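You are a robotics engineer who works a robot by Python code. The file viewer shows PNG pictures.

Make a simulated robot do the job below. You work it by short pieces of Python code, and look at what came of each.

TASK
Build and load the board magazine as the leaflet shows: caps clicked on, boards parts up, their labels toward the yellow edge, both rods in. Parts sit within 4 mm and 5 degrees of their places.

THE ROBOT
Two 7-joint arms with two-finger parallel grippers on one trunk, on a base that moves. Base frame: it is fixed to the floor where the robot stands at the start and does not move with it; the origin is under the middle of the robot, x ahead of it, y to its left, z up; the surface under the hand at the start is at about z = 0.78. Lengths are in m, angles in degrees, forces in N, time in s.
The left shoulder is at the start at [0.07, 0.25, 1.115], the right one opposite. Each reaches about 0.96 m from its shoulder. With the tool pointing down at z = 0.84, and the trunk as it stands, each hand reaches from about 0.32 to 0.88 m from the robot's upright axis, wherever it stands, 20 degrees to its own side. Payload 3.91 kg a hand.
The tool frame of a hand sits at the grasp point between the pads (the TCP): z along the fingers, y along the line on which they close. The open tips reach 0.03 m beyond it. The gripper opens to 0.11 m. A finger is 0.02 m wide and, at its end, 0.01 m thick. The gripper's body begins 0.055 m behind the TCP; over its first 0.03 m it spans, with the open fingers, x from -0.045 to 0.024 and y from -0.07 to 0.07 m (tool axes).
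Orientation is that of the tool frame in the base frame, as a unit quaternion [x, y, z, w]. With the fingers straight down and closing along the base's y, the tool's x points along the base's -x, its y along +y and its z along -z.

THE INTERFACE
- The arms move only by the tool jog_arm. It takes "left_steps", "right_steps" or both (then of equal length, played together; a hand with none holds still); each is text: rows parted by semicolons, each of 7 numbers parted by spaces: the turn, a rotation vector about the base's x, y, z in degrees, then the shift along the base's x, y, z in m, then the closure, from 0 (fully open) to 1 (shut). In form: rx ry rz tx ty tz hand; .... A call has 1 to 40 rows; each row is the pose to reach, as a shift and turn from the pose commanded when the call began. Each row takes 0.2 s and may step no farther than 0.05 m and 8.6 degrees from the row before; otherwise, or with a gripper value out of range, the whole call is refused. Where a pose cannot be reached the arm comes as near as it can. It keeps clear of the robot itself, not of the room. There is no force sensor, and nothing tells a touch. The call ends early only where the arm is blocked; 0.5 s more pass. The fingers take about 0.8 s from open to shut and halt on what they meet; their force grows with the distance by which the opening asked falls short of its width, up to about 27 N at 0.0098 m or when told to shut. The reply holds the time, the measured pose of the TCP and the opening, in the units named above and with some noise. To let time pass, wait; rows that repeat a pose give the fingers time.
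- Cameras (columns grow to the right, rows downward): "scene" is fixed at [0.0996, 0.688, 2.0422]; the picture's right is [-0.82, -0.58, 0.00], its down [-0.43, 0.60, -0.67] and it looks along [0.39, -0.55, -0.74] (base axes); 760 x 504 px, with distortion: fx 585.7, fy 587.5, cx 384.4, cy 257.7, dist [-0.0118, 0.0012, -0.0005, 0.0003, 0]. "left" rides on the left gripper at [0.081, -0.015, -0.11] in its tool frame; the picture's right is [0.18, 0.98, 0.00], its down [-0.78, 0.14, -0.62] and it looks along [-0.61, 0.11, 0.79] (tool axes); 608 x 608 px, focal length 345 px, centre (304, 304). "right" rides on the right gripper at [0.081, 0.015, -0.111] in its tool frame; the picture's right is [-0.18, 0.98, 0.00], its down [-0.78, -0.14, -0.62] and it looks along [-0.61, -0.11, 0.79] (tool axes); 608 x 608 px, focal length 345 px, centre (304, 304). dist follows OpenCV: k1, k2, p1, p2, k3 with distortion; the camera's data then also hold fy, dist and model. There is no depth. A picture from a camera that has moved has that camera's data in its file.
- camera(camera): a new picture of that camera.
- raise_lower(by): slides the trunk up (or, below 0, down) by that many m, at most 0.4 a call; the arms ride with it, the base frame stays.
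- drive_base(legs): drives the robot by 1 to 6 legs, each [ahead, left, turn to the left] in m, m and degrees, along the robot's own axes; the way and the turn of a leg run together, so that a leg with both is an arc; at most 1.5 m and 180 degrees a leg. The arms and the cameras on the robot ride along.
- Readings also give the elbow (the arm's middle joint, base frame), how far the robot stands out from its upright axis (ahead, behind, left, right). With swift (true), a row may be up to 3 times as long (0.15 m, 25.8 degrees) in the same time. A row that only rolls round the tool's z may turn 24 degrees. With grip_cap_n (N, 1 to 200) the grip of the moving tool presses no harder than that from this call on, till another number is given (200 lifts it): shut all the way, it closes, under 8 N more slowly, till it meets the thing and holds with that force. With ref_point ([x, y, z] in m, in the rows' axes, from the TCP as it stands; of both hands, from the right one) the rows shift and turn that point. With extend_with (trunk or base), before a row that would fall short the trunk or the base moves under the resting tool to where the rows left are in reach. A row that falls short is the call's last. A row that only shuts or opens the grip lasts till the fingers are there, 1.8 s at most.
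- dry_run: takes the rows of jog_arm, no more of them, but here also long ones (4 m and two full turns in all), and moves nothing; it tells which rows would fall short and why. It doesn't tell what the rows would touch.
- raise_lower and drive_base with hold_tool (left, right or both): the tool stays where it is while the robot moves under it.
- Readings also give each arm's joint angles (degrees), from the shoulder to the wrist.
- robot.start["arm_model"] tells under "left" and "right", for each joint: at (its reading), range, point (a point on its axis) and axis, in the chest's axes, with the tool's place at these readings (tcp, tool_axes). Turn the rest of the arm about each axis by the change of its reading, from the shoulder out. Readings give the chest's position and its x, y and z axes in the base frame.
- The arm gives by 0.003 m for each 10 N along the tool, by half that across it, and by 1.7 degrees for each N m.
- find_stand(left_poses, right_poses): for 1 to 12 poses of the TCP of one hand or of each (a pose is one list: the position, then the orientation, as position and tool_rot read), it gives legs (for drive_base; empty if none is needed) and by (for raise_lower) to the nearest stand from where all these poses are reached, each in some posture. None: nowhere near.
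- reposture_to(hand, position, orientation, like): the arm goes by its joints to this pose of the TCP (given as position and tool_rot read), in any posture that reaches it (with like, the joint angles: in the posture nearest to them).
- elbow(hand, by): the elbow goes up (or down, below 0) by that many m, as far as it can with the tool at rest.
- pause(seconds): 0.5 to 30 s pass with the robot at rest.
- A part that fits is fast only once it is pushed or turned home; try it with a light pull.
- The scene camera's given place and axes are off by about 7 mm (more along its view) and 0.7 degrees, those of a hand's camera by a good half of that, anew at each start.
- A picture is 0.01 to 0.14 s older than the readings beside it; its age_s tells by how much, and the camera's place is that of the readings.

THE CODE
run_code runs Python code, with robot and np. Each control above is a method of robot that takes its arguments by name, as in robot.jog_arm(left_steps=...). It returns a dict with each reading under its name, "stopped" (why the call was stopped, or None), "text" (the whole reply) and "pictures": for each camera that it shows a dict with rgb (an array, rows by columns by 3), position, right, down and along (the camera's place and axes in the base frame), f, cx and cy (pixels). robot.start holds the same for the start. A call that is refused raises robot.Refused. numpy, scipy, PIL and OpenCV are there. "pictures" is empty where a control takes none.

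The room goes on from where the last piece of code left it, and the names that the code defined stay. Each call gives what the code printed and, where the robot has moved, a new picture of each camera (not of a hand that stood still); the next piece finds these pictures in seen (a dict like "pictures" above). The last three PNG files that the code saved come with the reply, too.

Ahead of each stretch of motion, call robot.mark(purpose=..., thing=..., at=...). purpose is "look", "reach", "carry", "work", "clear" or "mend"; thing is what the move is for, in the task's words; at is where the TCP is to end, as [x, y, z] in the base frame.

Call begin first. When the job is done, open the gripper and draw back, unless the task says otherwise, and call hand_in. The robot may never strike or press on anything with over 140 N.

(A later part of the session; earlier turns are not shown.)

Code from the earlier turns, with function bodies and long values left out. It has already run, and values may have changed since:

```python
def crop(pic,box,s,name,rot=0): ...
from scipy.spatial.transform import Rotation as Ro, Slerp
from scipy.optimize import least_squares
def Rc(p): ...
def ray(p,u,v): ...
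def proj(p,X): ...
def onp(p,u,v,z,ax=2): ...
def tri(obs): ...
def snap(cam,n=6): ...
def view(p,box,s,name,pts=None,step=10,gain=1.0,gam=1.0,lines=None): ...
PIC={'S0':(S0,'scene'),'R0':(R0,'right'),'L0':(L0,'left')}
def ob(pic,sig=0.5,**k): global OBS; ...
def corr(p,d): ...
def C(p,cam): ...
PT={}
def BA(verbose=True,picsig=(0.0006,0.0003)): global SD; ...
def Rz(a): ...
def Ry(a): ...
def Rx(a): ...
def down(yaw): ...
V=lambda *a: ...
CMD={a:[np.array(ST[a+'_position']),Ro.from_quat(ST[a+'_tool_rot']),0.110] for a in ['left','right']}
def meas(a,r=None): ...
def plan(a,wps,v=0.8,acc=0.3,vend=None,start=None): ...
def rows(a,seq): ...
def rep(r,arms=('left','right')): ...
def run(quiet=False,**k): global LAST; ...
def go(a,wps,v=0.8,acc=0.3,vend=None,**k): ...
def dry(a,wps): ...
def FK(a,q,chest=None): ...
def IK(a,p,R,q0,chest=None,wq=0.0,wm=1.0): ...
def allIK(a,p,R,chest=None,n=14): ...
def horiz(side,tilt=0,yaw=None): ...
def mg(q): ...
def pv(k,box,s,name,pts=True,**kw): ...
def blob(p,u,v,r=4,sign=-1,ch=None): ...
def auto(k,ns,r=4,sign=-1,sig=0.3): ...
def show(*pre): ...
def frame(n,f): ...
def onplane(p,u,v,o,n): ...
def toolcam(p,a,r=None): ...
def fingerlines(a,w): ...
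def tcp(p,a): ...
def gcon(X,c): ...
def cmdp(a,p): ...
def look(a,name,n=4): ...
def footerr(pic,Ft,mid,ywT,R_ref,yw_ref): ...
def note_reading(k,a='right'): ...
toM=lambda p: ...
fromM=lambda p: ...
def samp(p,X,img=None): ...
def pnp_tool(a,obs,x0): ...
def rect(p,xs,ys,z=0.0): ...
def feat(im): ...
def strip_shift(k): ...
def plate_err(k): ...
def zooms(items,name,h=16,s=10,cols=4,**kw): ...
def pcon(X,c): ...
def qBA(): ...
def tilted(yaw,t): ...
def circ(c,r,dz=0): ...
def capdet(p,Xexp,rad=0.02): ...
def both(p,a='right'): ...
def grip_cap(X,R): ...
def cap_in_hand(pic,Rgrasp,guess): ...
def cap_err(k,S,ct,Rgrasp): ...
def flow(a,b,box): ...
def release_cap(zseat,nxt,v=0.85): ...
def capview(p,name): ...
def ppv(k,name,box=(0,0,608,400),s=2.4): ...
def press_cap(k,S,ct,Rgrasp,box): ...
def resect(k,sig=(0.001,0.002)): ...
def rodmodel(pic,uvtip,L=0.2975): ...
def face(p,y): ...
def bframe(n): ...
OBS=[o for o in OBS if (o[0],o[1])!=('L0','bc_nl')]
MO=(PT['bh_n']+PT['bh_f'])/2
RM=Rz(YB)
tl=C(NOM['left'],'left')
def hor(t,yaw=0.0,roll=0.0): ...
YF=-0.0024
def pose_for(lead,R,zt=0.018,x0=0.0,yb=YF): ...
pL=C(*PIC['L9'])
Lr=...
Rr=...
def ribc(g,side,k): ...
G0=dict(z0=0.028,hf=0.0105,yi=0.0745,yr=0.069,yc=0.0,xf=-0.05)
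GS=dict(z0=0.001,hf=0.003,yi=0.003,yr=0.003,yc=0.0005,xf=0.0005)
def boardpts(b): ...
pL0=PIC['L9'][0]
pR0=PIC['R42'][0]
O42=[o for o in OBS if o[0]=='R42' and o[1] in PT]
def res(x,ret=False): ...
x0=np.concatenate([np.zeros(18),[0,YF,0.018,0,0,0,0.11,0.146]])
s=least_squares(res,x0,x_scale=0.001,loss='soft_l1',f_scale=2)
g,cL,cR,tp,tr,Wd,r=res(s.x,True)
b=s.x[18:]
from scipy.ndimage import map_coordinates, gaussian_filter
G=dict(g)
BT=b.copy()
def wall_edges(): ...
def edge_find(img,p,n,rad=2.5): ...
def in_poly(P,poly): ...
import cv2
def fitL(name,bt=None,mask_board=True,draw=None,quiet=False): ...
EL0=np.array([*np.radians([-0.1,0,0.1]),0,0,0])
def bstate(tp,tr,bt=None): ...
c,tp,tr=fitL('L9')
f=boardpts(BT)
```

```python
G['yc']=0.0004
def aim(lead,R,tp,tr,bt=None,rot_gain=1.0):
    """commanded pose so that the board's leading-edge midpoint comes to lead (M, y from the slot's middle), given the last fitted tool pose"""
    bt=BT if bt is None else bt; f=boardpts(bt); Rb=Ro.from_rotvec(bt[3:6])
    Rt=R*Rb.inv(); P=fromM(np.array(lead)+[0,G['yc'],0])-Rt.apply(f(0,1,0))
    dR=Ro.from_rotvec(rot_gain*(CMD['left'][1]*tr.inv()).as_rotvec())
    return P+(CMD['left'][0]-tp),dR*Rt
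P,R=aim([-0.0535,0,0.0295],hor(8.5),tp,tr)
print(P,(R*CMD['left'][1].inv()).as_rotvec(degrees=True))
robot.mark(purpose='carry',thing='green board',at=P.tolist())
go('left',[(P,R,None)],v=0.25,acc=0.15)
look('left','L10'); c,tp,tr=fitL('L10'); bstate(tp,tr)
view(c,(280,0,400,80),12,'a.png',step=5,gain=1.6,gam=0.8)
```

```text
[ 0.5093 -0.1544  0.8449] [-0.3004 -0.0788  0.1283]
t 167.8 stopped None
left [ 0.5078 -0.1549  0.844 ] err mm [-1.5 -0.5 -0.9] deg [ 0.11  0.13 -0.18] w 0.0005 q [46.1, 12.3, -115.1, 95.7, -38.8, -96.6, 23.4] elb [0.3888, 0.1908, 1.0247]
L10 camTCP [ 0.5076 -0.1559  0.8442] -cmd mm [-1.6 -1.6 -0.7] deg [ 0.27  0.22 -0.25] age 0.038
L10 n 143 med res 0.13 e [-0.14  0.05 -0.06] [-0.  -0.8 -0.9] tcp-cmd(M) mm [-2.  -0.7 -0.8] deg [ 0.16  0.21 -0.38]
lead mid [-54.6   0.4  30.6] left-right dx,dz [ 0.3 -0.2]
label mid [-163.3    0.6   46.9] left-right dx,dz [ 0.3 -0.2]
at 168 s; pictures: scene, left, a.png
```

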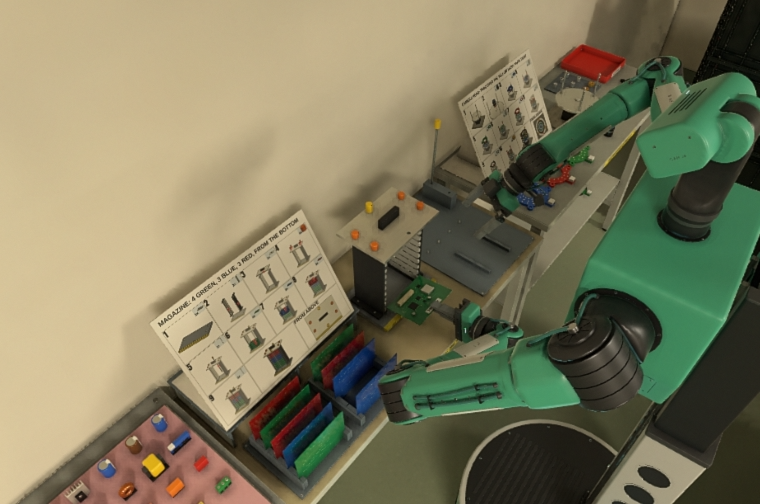

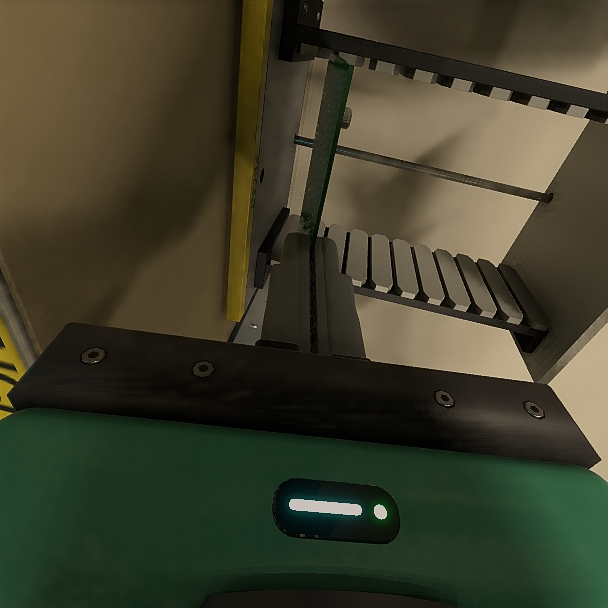

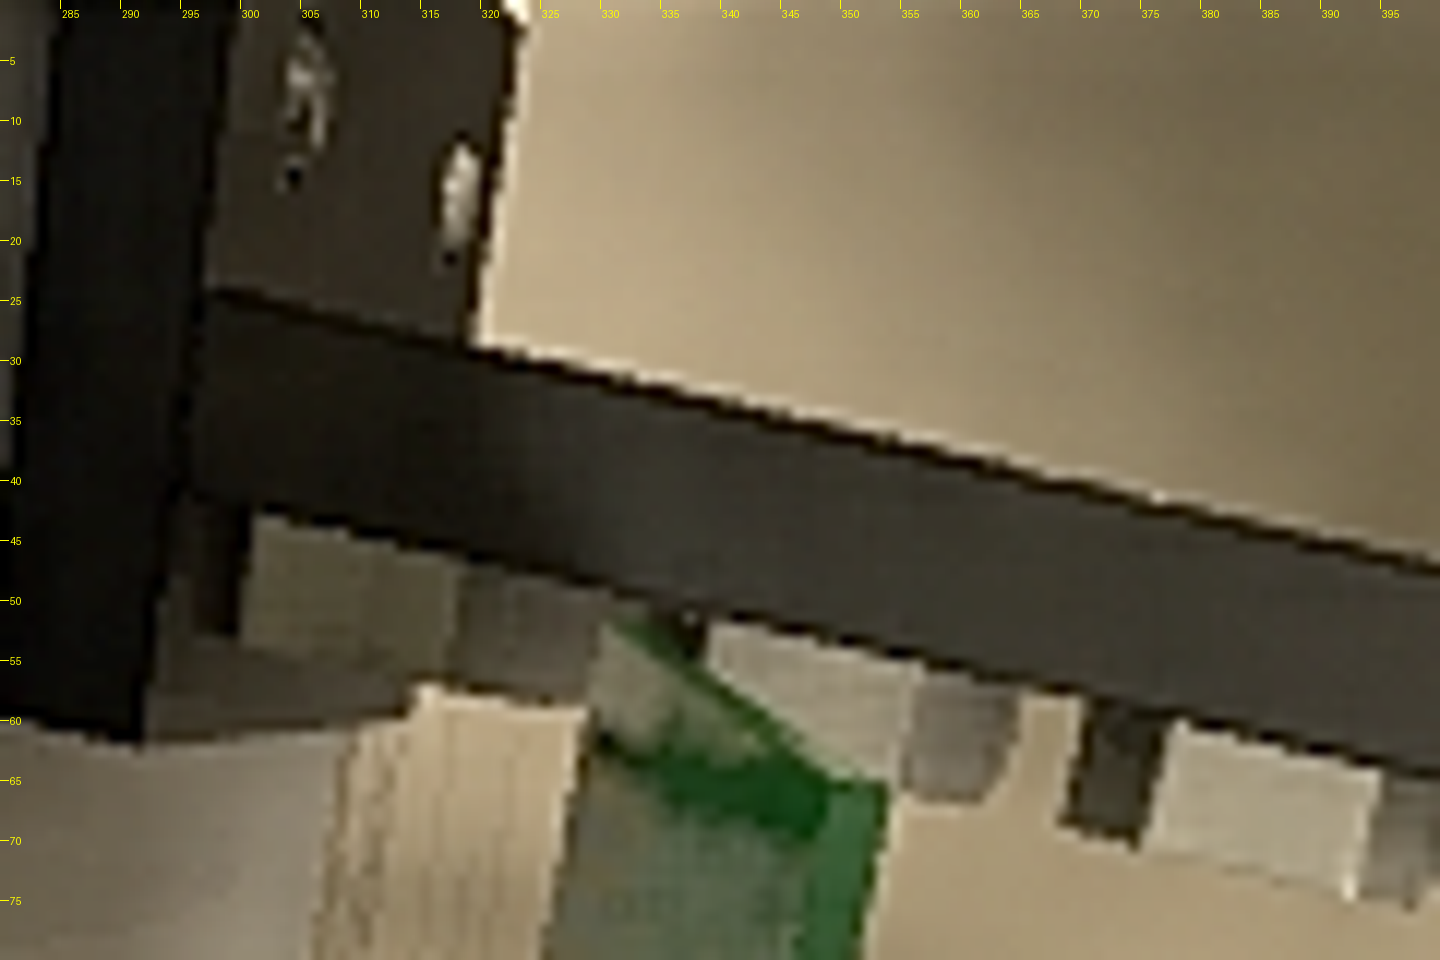

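```python
P,R=aim([-0.035,0,0.0277],hor(8.5),tp,tr,rot_gain=0.7)
robot.mark(purpose='carry',thing='green board',at=P.tolist())
go('left',[(P,R,None)],v=0.2,acc=0.12)
look('left','L11'); c,tp,tr=fitL('L11'); bstate(tp,tr)
view(c,(280,0,400,80),12,'a.png',step=5,gain=1.6,gam=0.8)
pr=snap('right',3); view(pr,(260,0,560,220),5,'b.png',step=10)
```

```text
t 169.1 stopped None
left [ 0.5276 -0.1567  0.8426] err mm [-1.2 -0.5  0.6] deg [ 0.    0.21 -0.18] w 0.0006 q [47.4, 12.0, -114.7, 93.7, -37.3, -94.5, 24.3] elb [0.3939, 0.1867, 1.0335]
L11 camTCP [ 0.5274 -0.1576  0.8421] -cmd mm [-1.4 -1.5  0.1] deg [ 0.18  0.22 -0.19] age 0.027
L11 n 140 med res 0.15 e [-0.22  0.04 -0.  ] [ 0.1 -1.1 -0.9] tcp-cmd(M) mm [-1.6 -0.5  0.2] deg [ 0.11  0.16 -0.4 ]
lead mid [-34.6  -0.1  28.6] left-right dx,dz [ 0.4 -0. ]
label mid [-143.3    0.2   44.9] left-right dx,dz [ 0.4 -0. ]
at 169 s; pictures: scene, left, a.png, b.png
```

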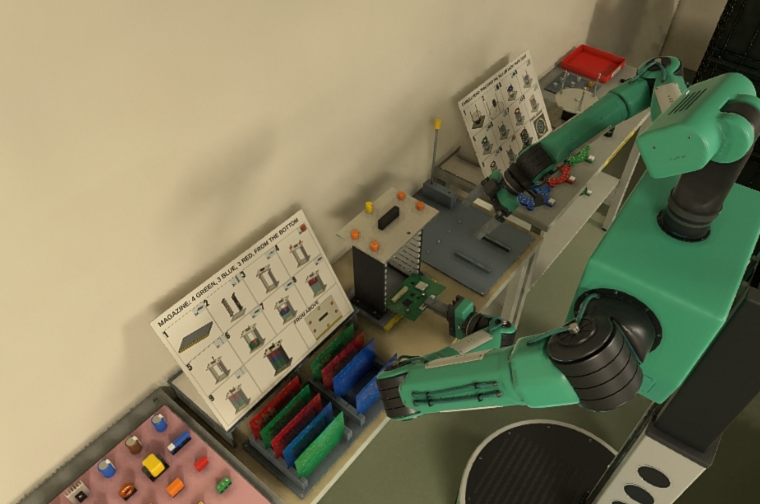

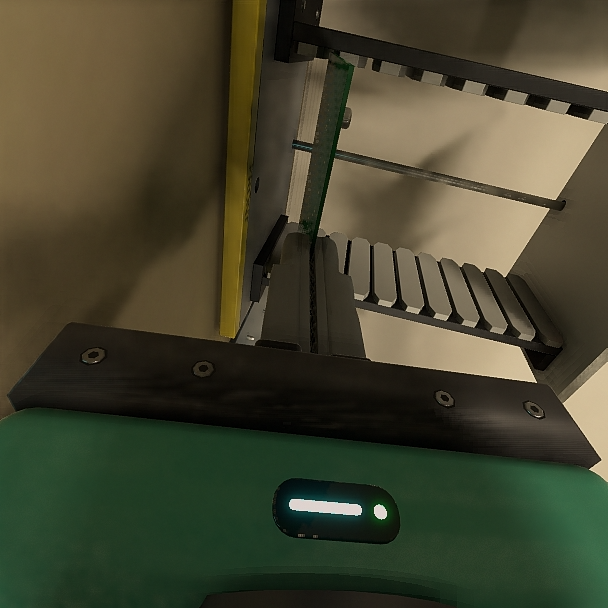

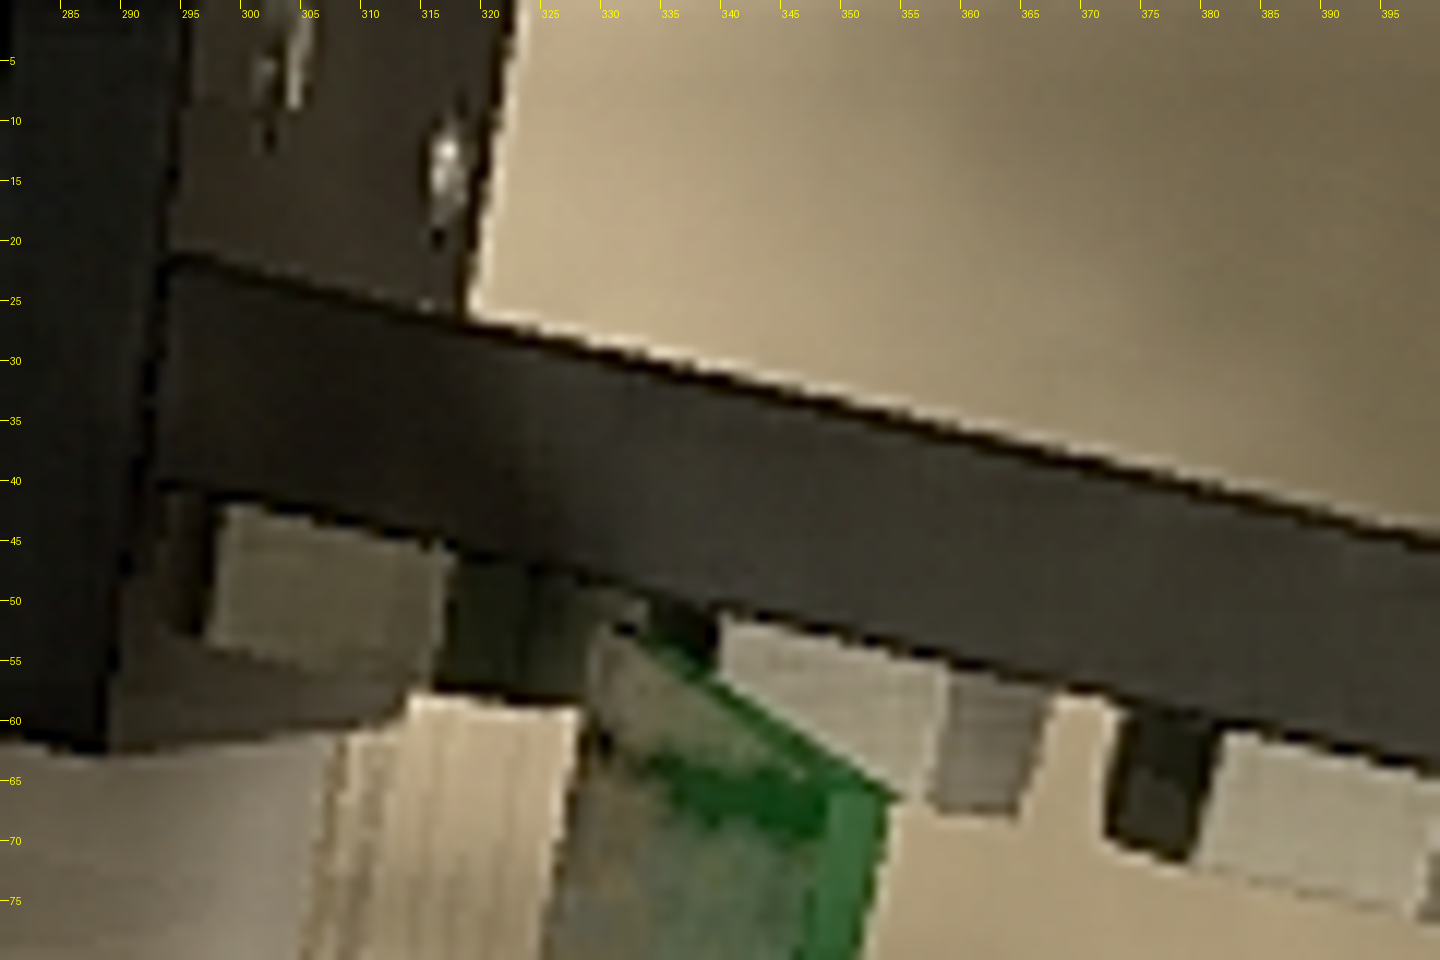

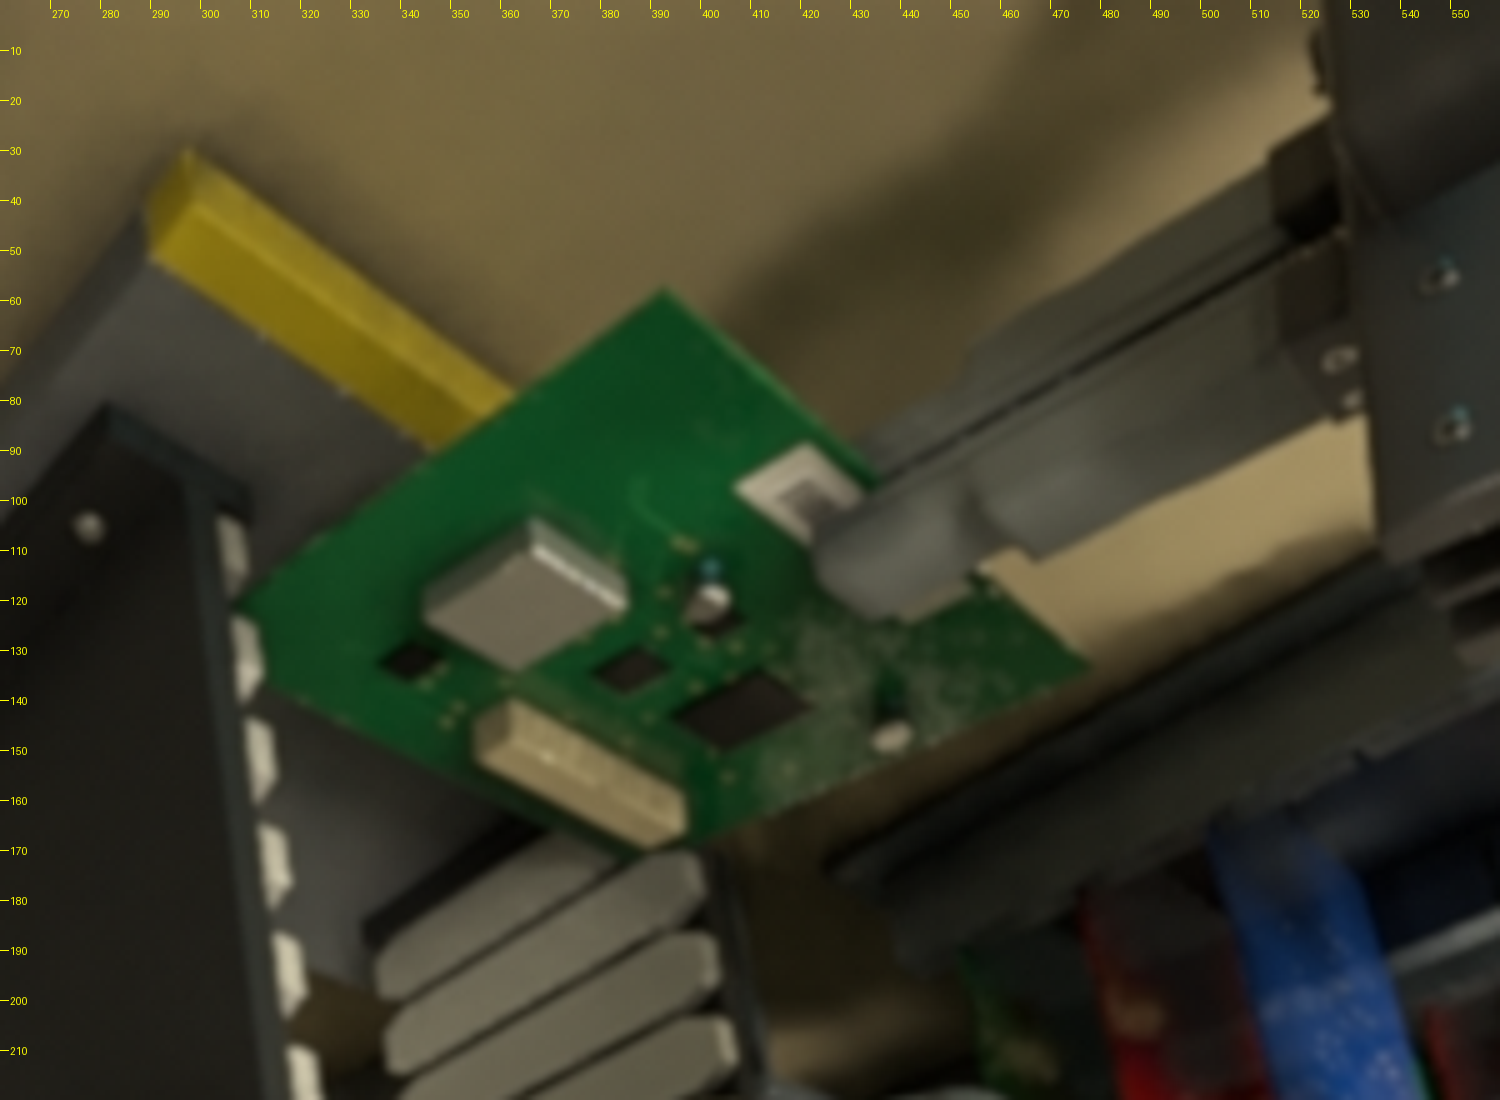

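```python
OFF=CMD['left'][0]-tp; dRo=CMD['left'][1]*tr.inv()
def loose(lead,i,t,w=0.008,h=0.0,zt=None):
    R=hor(t); zt=BT[2] if zt is None else zt
    return fromM([lead-0.11,G['yc'],G['z0']+0.022*i-0.001+h])-R.apply([BT[0],-w/2-0.0005,zt])+OFF, dRo*R
P1,R1=loose(-0.030,0,18); P2,R2=loose(0.015,0,18); P3,R3=loose(0.056,0,18)
print(OFF,CMD['left'][0],P1,P2,P3)
robot.mark(purpose='carry',thing='green board',at=P3.tolist())
p,R,w=CMD['left']
seq=[(p,R,0.008)]+plan('left',[(P1,R1,None,0.008),(P2,R2,None)],v=0.35,acc=0.15,start=(p,R,0.008))
print(len(seq))
run(left=seq)
look('left','L12'); c,tp,tr=fitL('L12')
view(c,(240,0,440,300),4,'a.png',step=10,gain=1.6,gam=0.8)
pr=snap('right',3); view(pr,(260,0,560,220),5,'b.png',step=10)
```

```text
[ 0.0016  0.0004 -0.0002] [ 0.5288 -0.1562  0.842 ] [ 0.5339 -0.1567  0.8303] [ 0.5788 -0.1594  0.8303] [ 0.6198 -0.1617  0.8303]
9
t 171.5 stopped None
left [ 0.5796 -0.1605  0.8305] err mm [ 0.8 -1.1  0.2] deg [-0.08  0.05 -0.13] w 0.0072 q [49.7, 12.3, -109.8, 90.4, -26.4, -84.6, 22.0] elb [0.4058, 0.1887, 1.0432]
L12 camTCP [ 0.5767 -0.1608  0.8302] -cmd mm [-2.1 -1.5 -0.1] deg [ 0.11  0.12 -0.02] age 0.022
L12 n 49 med res 0.23 e [-0.15 -0.    0.07] [-0.2 -0.9  0.1] tcp-cmd(M) mm [-1.7 -1.2 -0.5] deg [ 0.11  0.06 -0.17]
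at 172 s; pictures: scene, left, a.png, b.png
```

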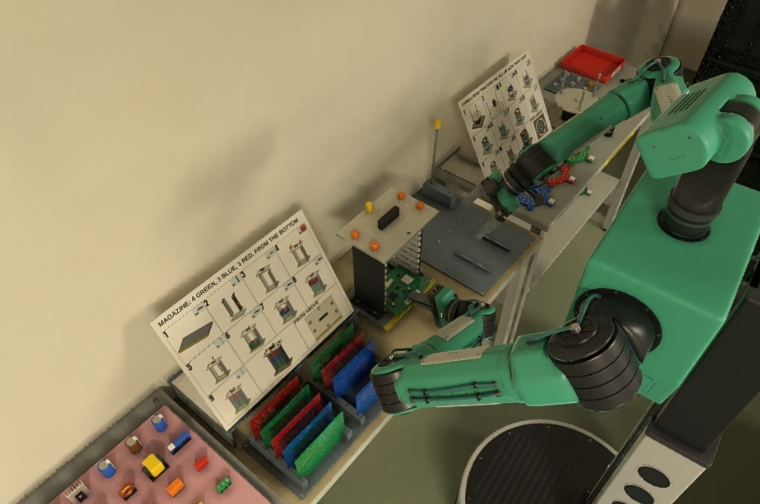

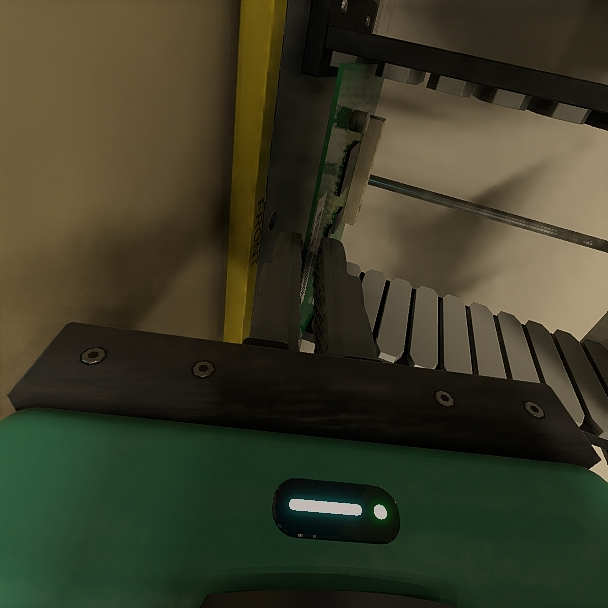

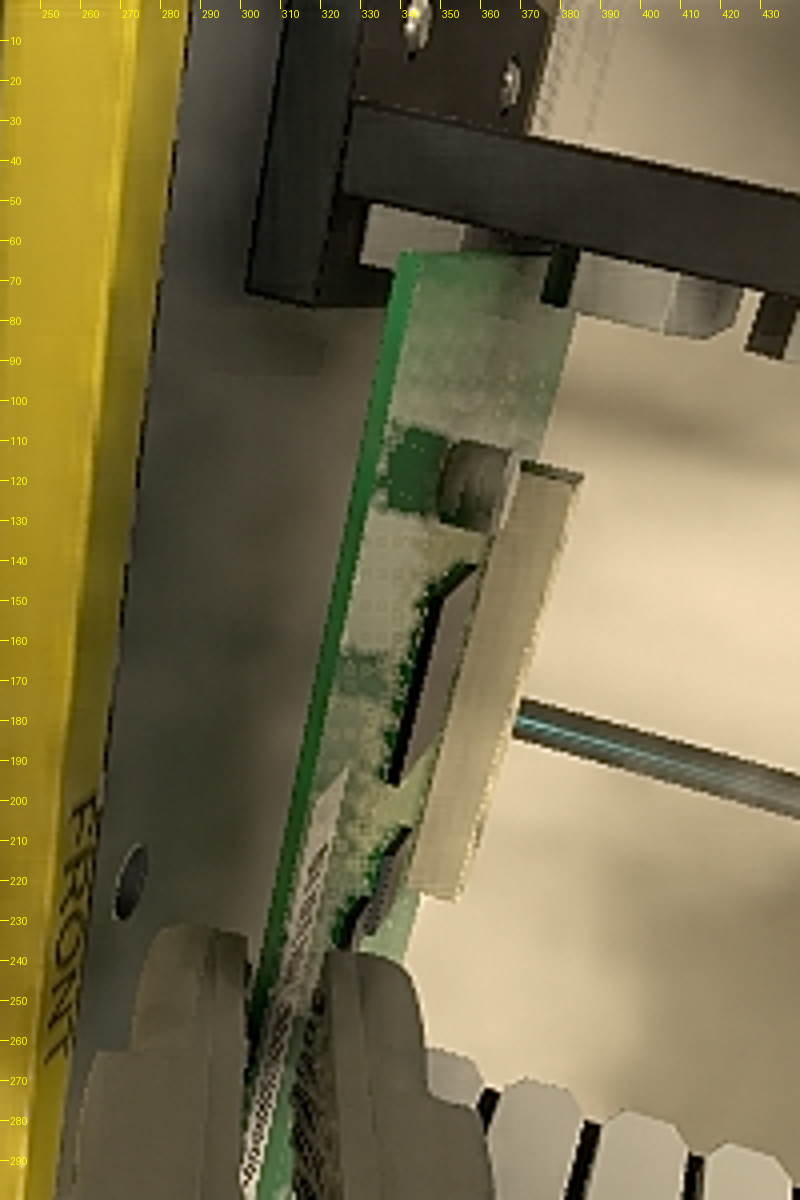

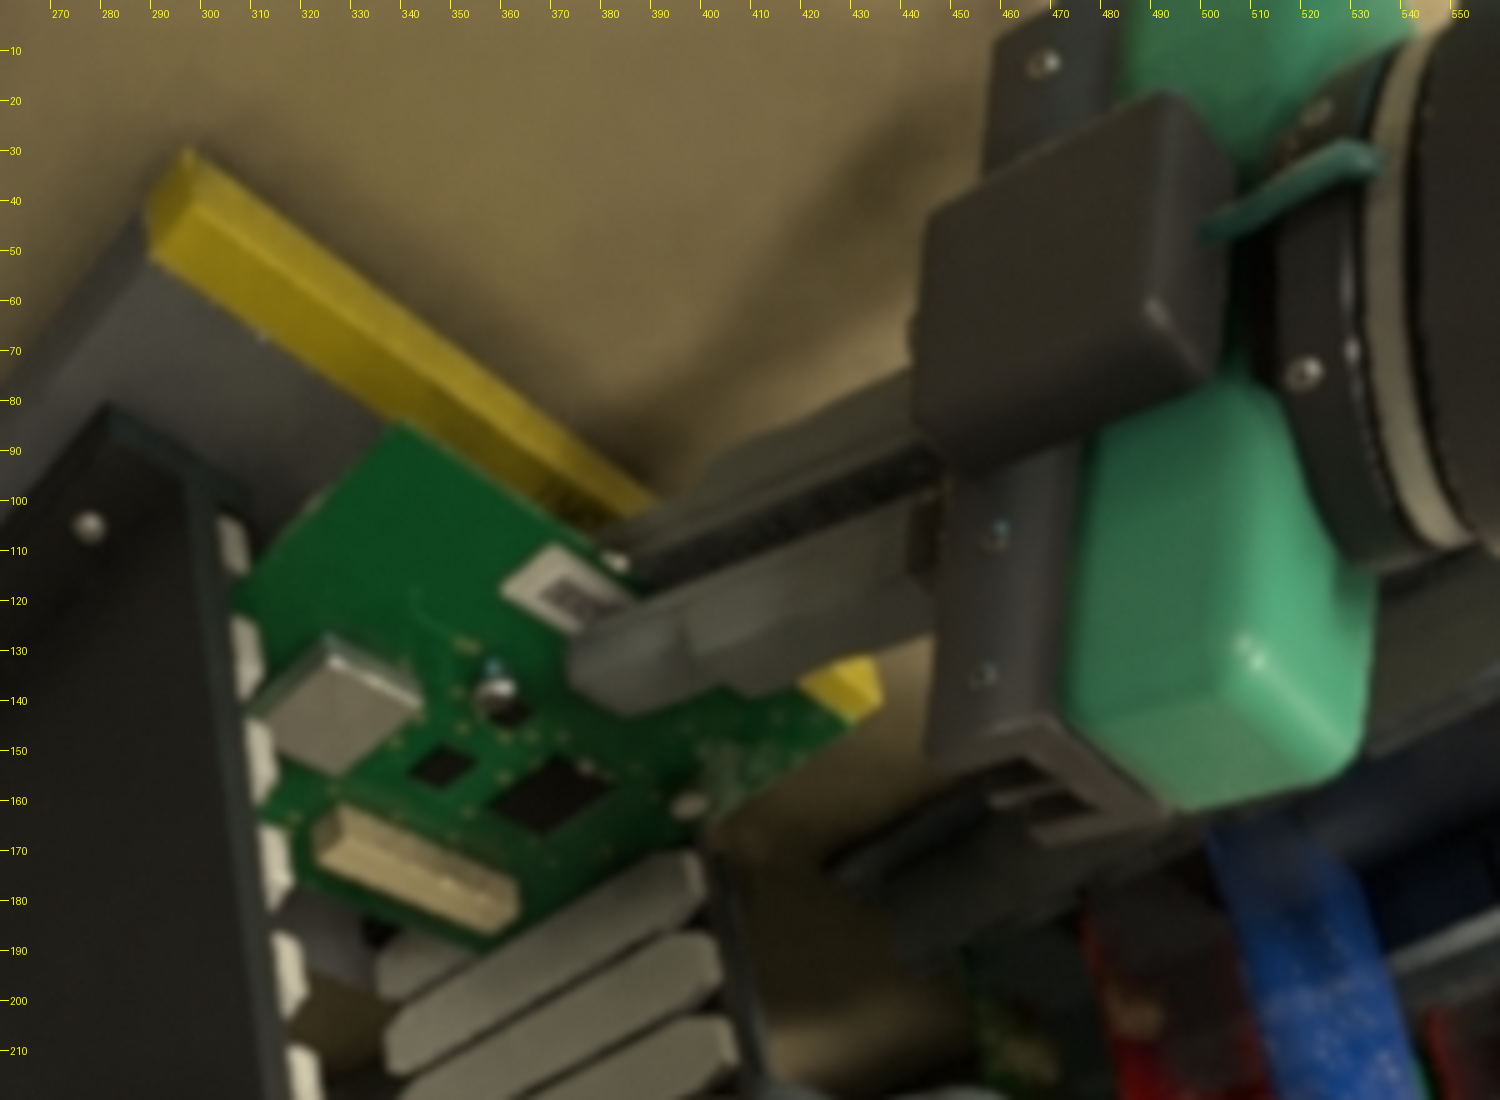

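```python
CR=cR
def rb(u,v,i,dz=0.0003): return (toM(onp(CR,u,v,MO[2]+G['z0']+0.022*i+dz))*1e3).round(1)
print(rb(340,83.5,0),rb(431.7,144,0))
print(toM(onplane(c,343.7,62.7,fromM([0,0,G['z0']+0.0003]),V(0,0,1)))*1e3, toM(onplane(c,343.7,62.7,fromM([0,0.0733,0]),RM.apply([0,1,0])))*1e3)
```

```text
[-94.3 -74.6  28.6] [-96.9  70.   28.6]
[-99.6317  72.9079  28.5788] [-113.0308   73.3      31.5687]
at 172 s; pictures: none, as the robot has not moved
```

```python
P3,R3=loose(0.057,0,18); P3=P3+RM.apply([0,0.0005,0])
robot.mark(purpose='carry',thing='green board',at=P3.tolist())
go('left',[(P3,R3,None)],v=0.3,acc=0.15,vend=0.08)
look('left','L13'); c,tp,tr=fitL('L13')
view(c,(240,0,440,300),4,'a.png',step=10,gain=1.6,gam=0.8)
pr=snap('right',3); view(pr,(280,80,440,220),8,'b.png',step=10,gain=1.4,gam=0.8)
```

```text
t 173.0 stopped None
left [ 0.6203 -0.1626  0.8289] err mm [-0.5 -1.3 -1.4] deg [ 0.05  0.05 -0.03] w 0.0072 q [51.7, 11.3, -108.5, 85.1, -24.4, -79.4, 22.6] elb [0.4182, 0.1779, 1.0546]
L13 camTCP [ 0.6192 -0.1639  0.8296] -cmd mm [-1.6 -2.7 -0.7] deg [ 0.19  0.01 -0.1 ] age 0.045
L13 n 8 med res 0.28 e [-0.1  -0.01  0.09] [-0.8 -0.4  0.3] tcp-cmd(M) mm [-1.4 -3.  -1.6] deg [ 0.24 -0.04 -0.2 ]
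at 173 s; pictures: scene, left, a.png, b.png
```

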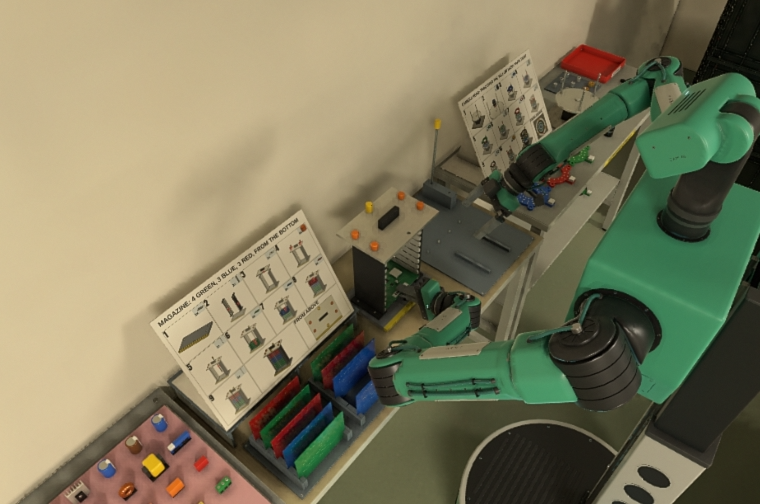

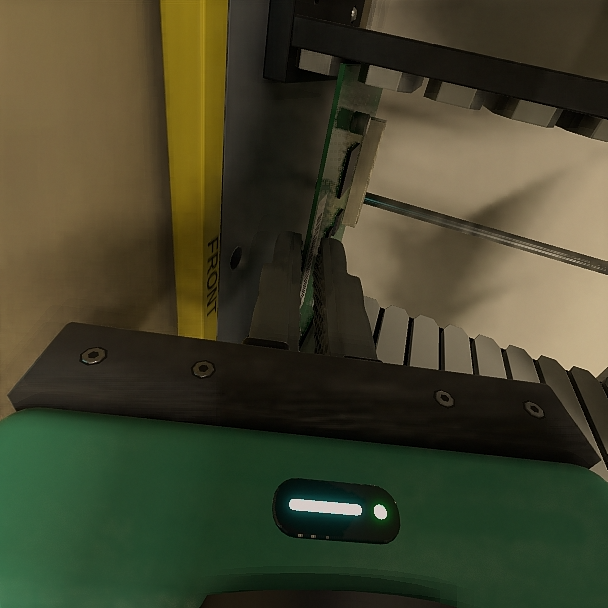

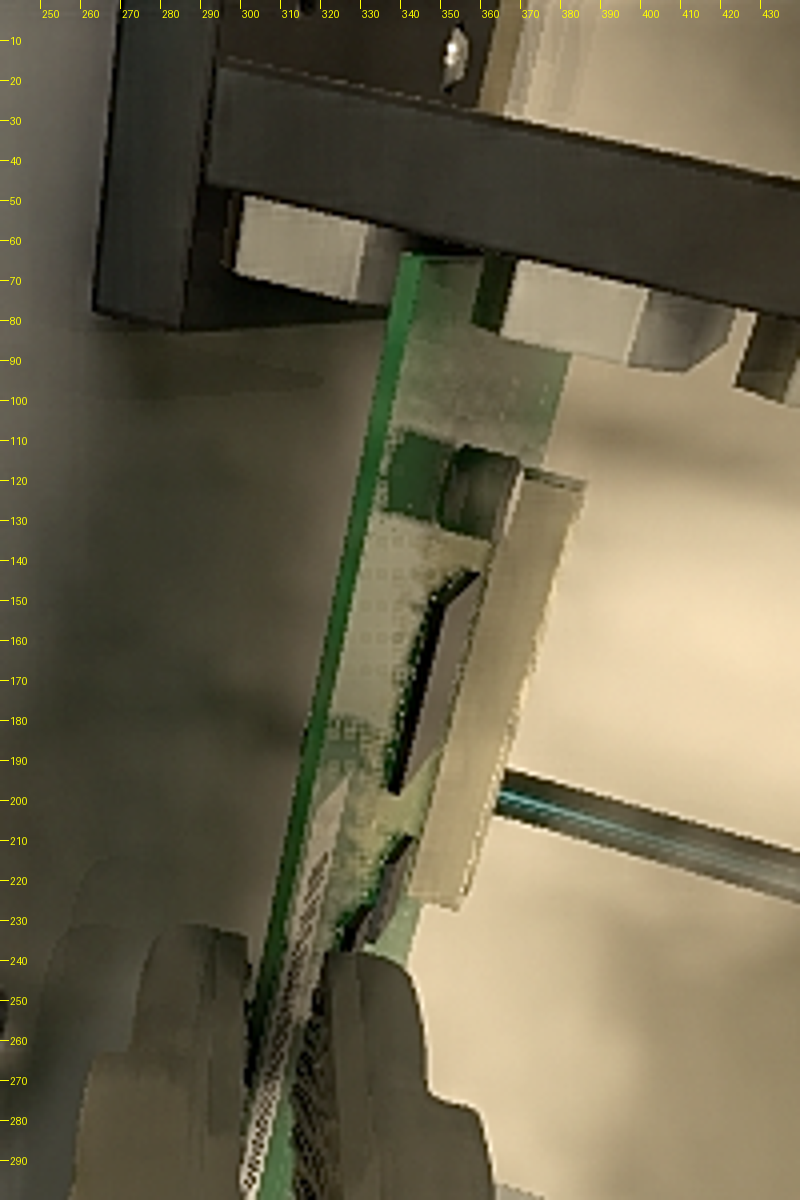

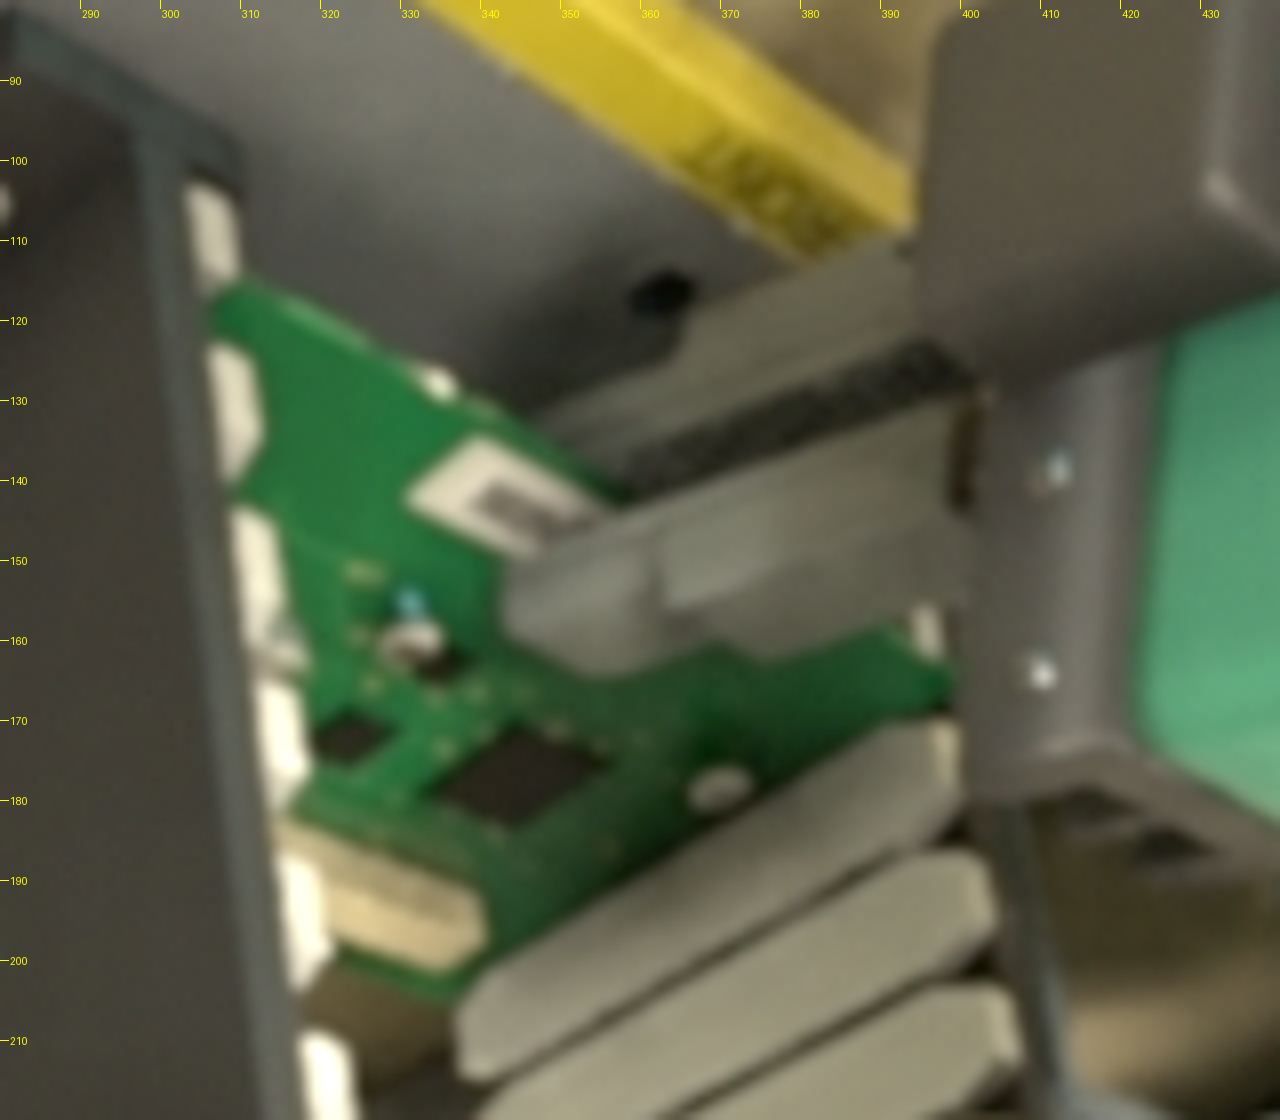

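```python
print(rb(310.5,115,0),rb(330,125.8,0),rb(350,136.8,0),rb(392,159.5,0))
zz=MO[2]+G['z0']+0.0003
L_=[proj(CR,[fromM([x,-0.073,G['z0']+0.0003]),fromM([x,0.073,G['z0']+0.0003])]) for x in (-0.055,)]
view(pr,(290,100,410,180),12,'b.png',step=5,gain=1.4,gam=0.8,lines=L_)
```

```text
[-54.1 -72.3  28.6] [-54.2 -46.8  28.6] [-54.4 -17.9  28.6] [-55.3  54.1  28.6]
at 173 s; pictures: b.png
```

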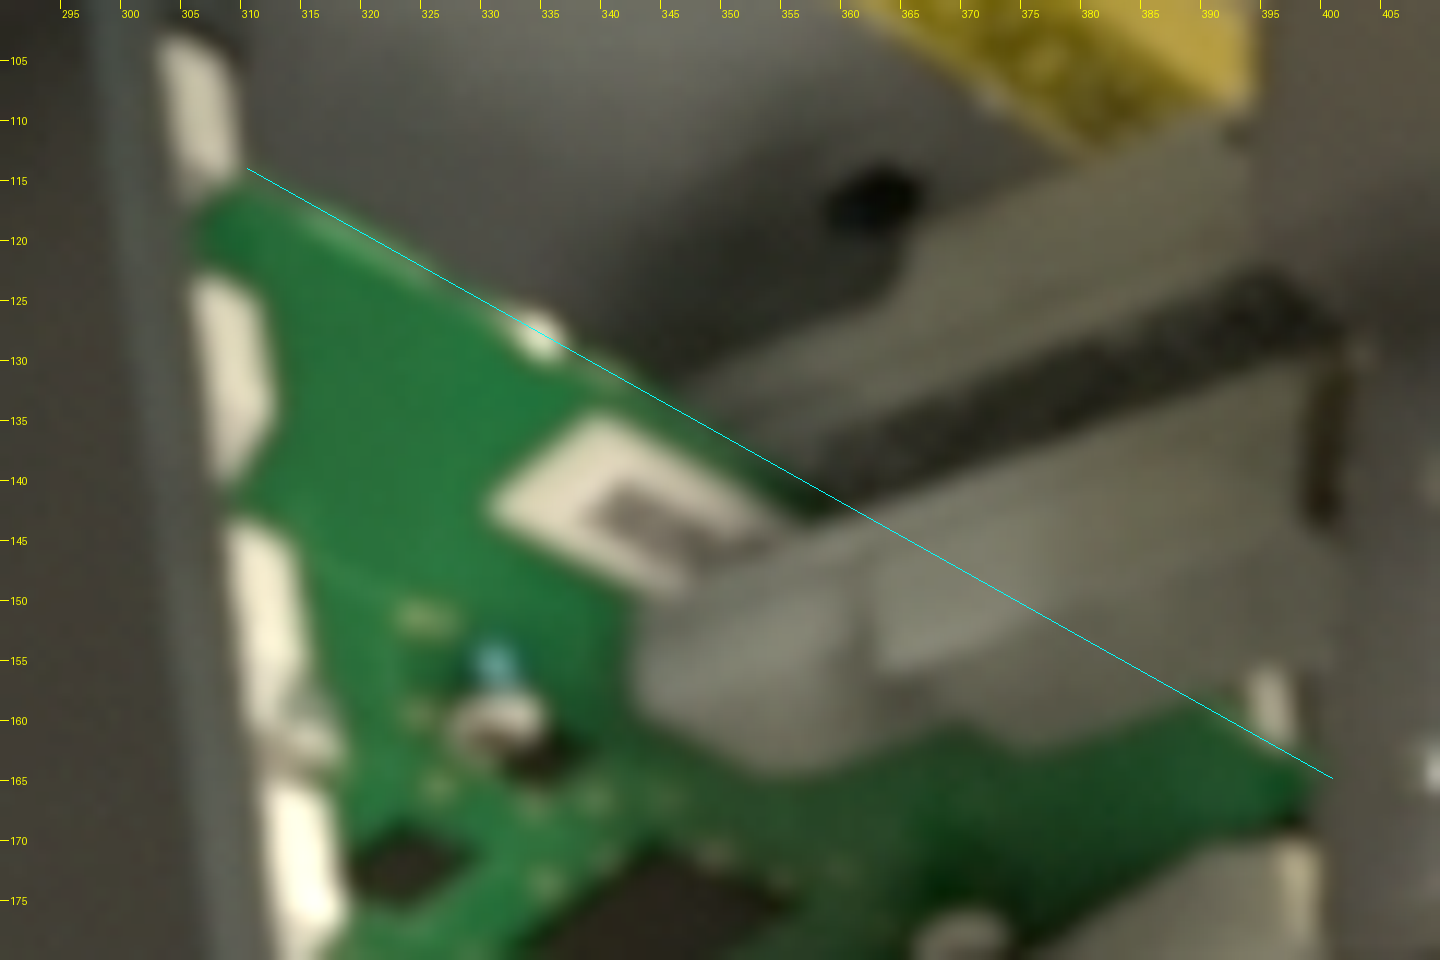

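```python
ps=C(seen['scene'],'scene') if 'scene' in seen else C(snap('scene',2),'scene')
uv=np.array([(228,431),(355,311),(302,209),(151,322)])
def leaf(x):
    o=V(x[0],x[1],0.786); ey=Rz(x[2]).apply([0,-1,0]); eu=(Rz(x[2])*Ry(x[3])).apply([0,0,1])
    return np.array([o,o+ey*x[4],o+ey*x[4]+eu*x[5],o+eu*x[5]])
s=least_squares(lambda x:(proj(ps,leaf(x))-uv).ravel(),[0.72,0.45,-3,15,0.45,0.3]); print(s.x,s.fun.round(1)); LF=leaf(s.x); print(LF)
LFn=np.cross(LF[1]-LF[0],LF[3]-LF[0]); LFn/=np.linalg.norm(LFn); print(LFn)
def boxpts(lo,hi,n=(3,3,3)): return np.array([[x,y,z] for x in np.linspace(lo[0],hi[0],n[0]) for y in np.linspace(lo[1],hi[1],n[1]) for z in np.linspace(lo[2],hi[2],n[2])])
def handpts(w,board):
    P={'fing':np.vstack([boxpts((-.01,-w/2-.0095,0),(.01,w/2+.0095,.03),(2,3,3)),boxpts((-.012,-w/2-.015,-.055),(.012,w/2+.015,0),(2,3,4))]),
       'body':np.vstack([boxpts((-.045,-.056,-.09),(.024,.056,-.055),(3,5,2)),boxpts((-.045,-.05,-.2),(.045,.05,-.09),(3,3,4)),boxpts((.05,-.04,-.14),(.105,.01,-.095),(2,2,2))])}
    if board: P['board']=boxpts((-.073,-.002,.017),(.073,.0,.127),(7,2,6))
    return P
def dbox(X,lo,hi):
    d=np.maximum(np.array(lo)-X,X-np.array(hi)); return np.linalg.norm(np.maximum(d,0),axis=1)+np.minimum(d.max(1),0)
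LEFT=['A0','A2','A3','A4','B0','B1','B2','B3','B4']
def clear(seq,board,skip=(),sub=3):
    out={}; prev=seq[0]
    for j,(p,R,w) in enumerate(seq):
        for t in np.linspace(0,1,sub+1)[1:]:
            pp=prev[0]+(p-prev[0])*t; RR=Ro.from_rotvec(t*(R*prev[1].inv()).as_rotvec())*prev[1]
            for part,Q in handpts(w,board).items():
                X=pp+RR.apply(Q); M=toM(X); D={}
                D['table']=dbox(M,(-.24,-.6,-.06),(.2,.7,-.0107))
                D['base']=dbox(M,(-.09,-.11,-.011),(.075,.11,.003))
                D['wallL']=dbox(M,(-.05,.069,0),(.05,.1,.246)); D['wallR']=dbox(M,(-.05,-.1,0),(.05,-.069,.246))
                D['top']=dbox(M,(-.075,-.11,.246),(.075,.11,.254))
                D['leaf']=np.where((X[:,1]>LF[1][1]-.02),(X-LF[0])@LFn*np.sign(-LFn[0]),1)
                for n in LEFT:
                    if n in skip: continue
                    m=toM(bframe(n)[0]); D['rack']=np.minimum(D.get('rack',1),dbox(M,(m[0]-.001,m[1]-.073,-.01),(m[0]+.011,m[1]+.073,m[2])))
                for k,d in D.items():
                    if d.min()<out.get((part,k),(0.03,))[0]: out[part,k]=(d.min(),j)
        prev=(p,R,w)
    print('rows',len(seq),{a+'-'+b:(round(v[0]*1e3),v[1]) for (a,b),v in out.items()})
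RD=down(-93.3)
def to_rack(n,i,w0=0.014):
    p,R,w=CMD['left']; top=bframe(n)[0]; back=R.apply([0,0,-1.0]); back=RM.apply([-1,0,0])
    a=p+back*0.018; 
    return [(a,R,w0,0.006),(p+back*0.065+V(0,0.005,0.02),None,None,0.03),(V(0.515,0.0,max(0.97,p[2]+0.02)),hor(52),0.022,0.08),(top+V(0.001,0,0.075),RD,0.022,0.03),(top+V(0.001,0,0.045),RD,0.022)]
p,R,w=CMD['left']
seq=[(p,R,0.014)]+plan('left',to_rack('A4',0),v=0.8,acc=0.3,start=(p,R,0.014))
clear(seq,False)
r=robot.dry_run(left_steps=rows('left',seq)); print(r['text'])
```

```text
[ 0.7418  0.3889 -3.3803 29.9342  0.4447  0.3216] [ 0.2 -0.3 -0.   0.2  0.1 -0.1 -0.2  0.2]
[[ 0.7418  0.3889  0.786 ]
 [ 0.7155 -0.055   0.786 ]
 [ 0.8758 -0.0644  1.0647]
 [ 0.902   0.3795  1.0647]]
[-0.8651  0.0511  0.499 ]
rows 33 {'fing-table': (22, 0), 'fing-base': (9, 0), 'body-table': (11, 0), 'fing-rack': (15, 32)}
every row is in reach
at 173 s; pictures: scene
```

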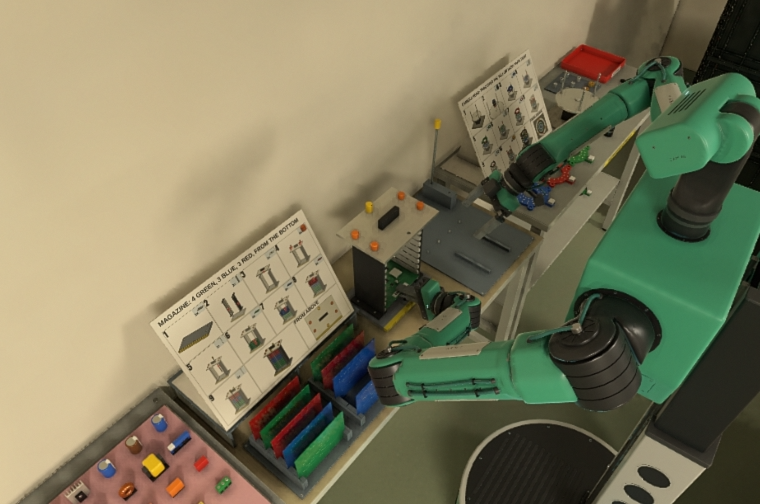

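```python
for q in seq: print(q[0].round(3),(q[1]*hor(0).inv()).as_rotvec(degrees=True).round(1),round(q[2],3))
```

```text
[ 0.621 -0.161  0.83 ] [-91.7  18.7  14.8] 0.014
[ 0.61  -0.161  0.83 ] [-91.7  18.7  14.8] 0.014
[ 0.587 -0.158  0.837] [-91.7  18.7  14.8] 0.014
[ 0.557 -0.149  0.853] [-89.3  20.   14.4] 0.014
[ 0.552 -0.138  0.862] [-83.   23.   13.5] 0.015
[ 0.549 -0.127  0.87 ] [-76.7  26.   12.5] 0.015
[ 0.546 -0.117  0.878] [-70.4  28.8  11.5] 0.016
[ 0.544 -0.106  0.886] [-64.   31.4  10.5] 0.016
[ 0.541 -0.096  0.895] [-57.5  34.    9.5] 0.017
[ 0.538 -0.085  0.903] [-51.   36.4   8.5] 0.018
[ 0.535 -0.075  0.911] [-44.5  38.7   7.5] 0.018
[ 0.532 -0.064  0.919] [-38.   40.9   6.4] 0.019
[ 0.529 -0.054  0.928] [-31.4  43.    5.4] 0.019
[ 0.527 -0.043  0.936] [-24.7  45.    4.4] 0.02
[ 0.524 -0.033  0.944] [-18.1  46.8   3.3] 0.02
[ 0.521 -0.022  0.952] [-11.4  48.6   2.3] 0.021
[ 0.519 -0.01   0.961] [-4.8 50.7  1.9] 0.021
[0.527 0.009 0.969] [-3.5 54.5  6.1] 0.022
[0.536 0.018 0.97 ] [-7.8 56.8 11. ] 0.022
[0.546 0.026 0.97 ] [-12.5  58.8  15.9] 0.022
[0.555 0.034 0.97 ] [-17.2  60.6  20.7] 0.022
[0.564 0.041 0.97 ] [-22.   62.3  25.5] 0.022
[0.573 0.049 0.97 ] [-26.7  63.9  30.4] 0.022
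[0.582 0.057 0.97 ] [-31.6  65.3  35.3] 0.022
[0.592 0.065 0.97 ] [-36.4  66.7  40.2] 0.022
[0.601 0.073 0.969] [-41.3  67.8  45.1] 0.022
[0.61  0.08  0.969] [-46.2  68.9  50.1] 0.022
[0.619 0.088 0.969] [-51.1  69.8  55.1] 0.022
[0.628 0.096 0.969] [-56.1  70.6  60. ] 0.022
[0.638 0.104 0.969] [-61.   71.2  65.1] 0.022
[0.646 0.111 0.968] [-65.8  71.6  69.8] 0.022
[0.65  0.114 0.949] [-67.7  71.7  71.7] 0.022
[0.65  0.114 0.939] [-67.7  71.7  71.7] 0.022
at 173 s; pictures: none, as the robot has not moved
```

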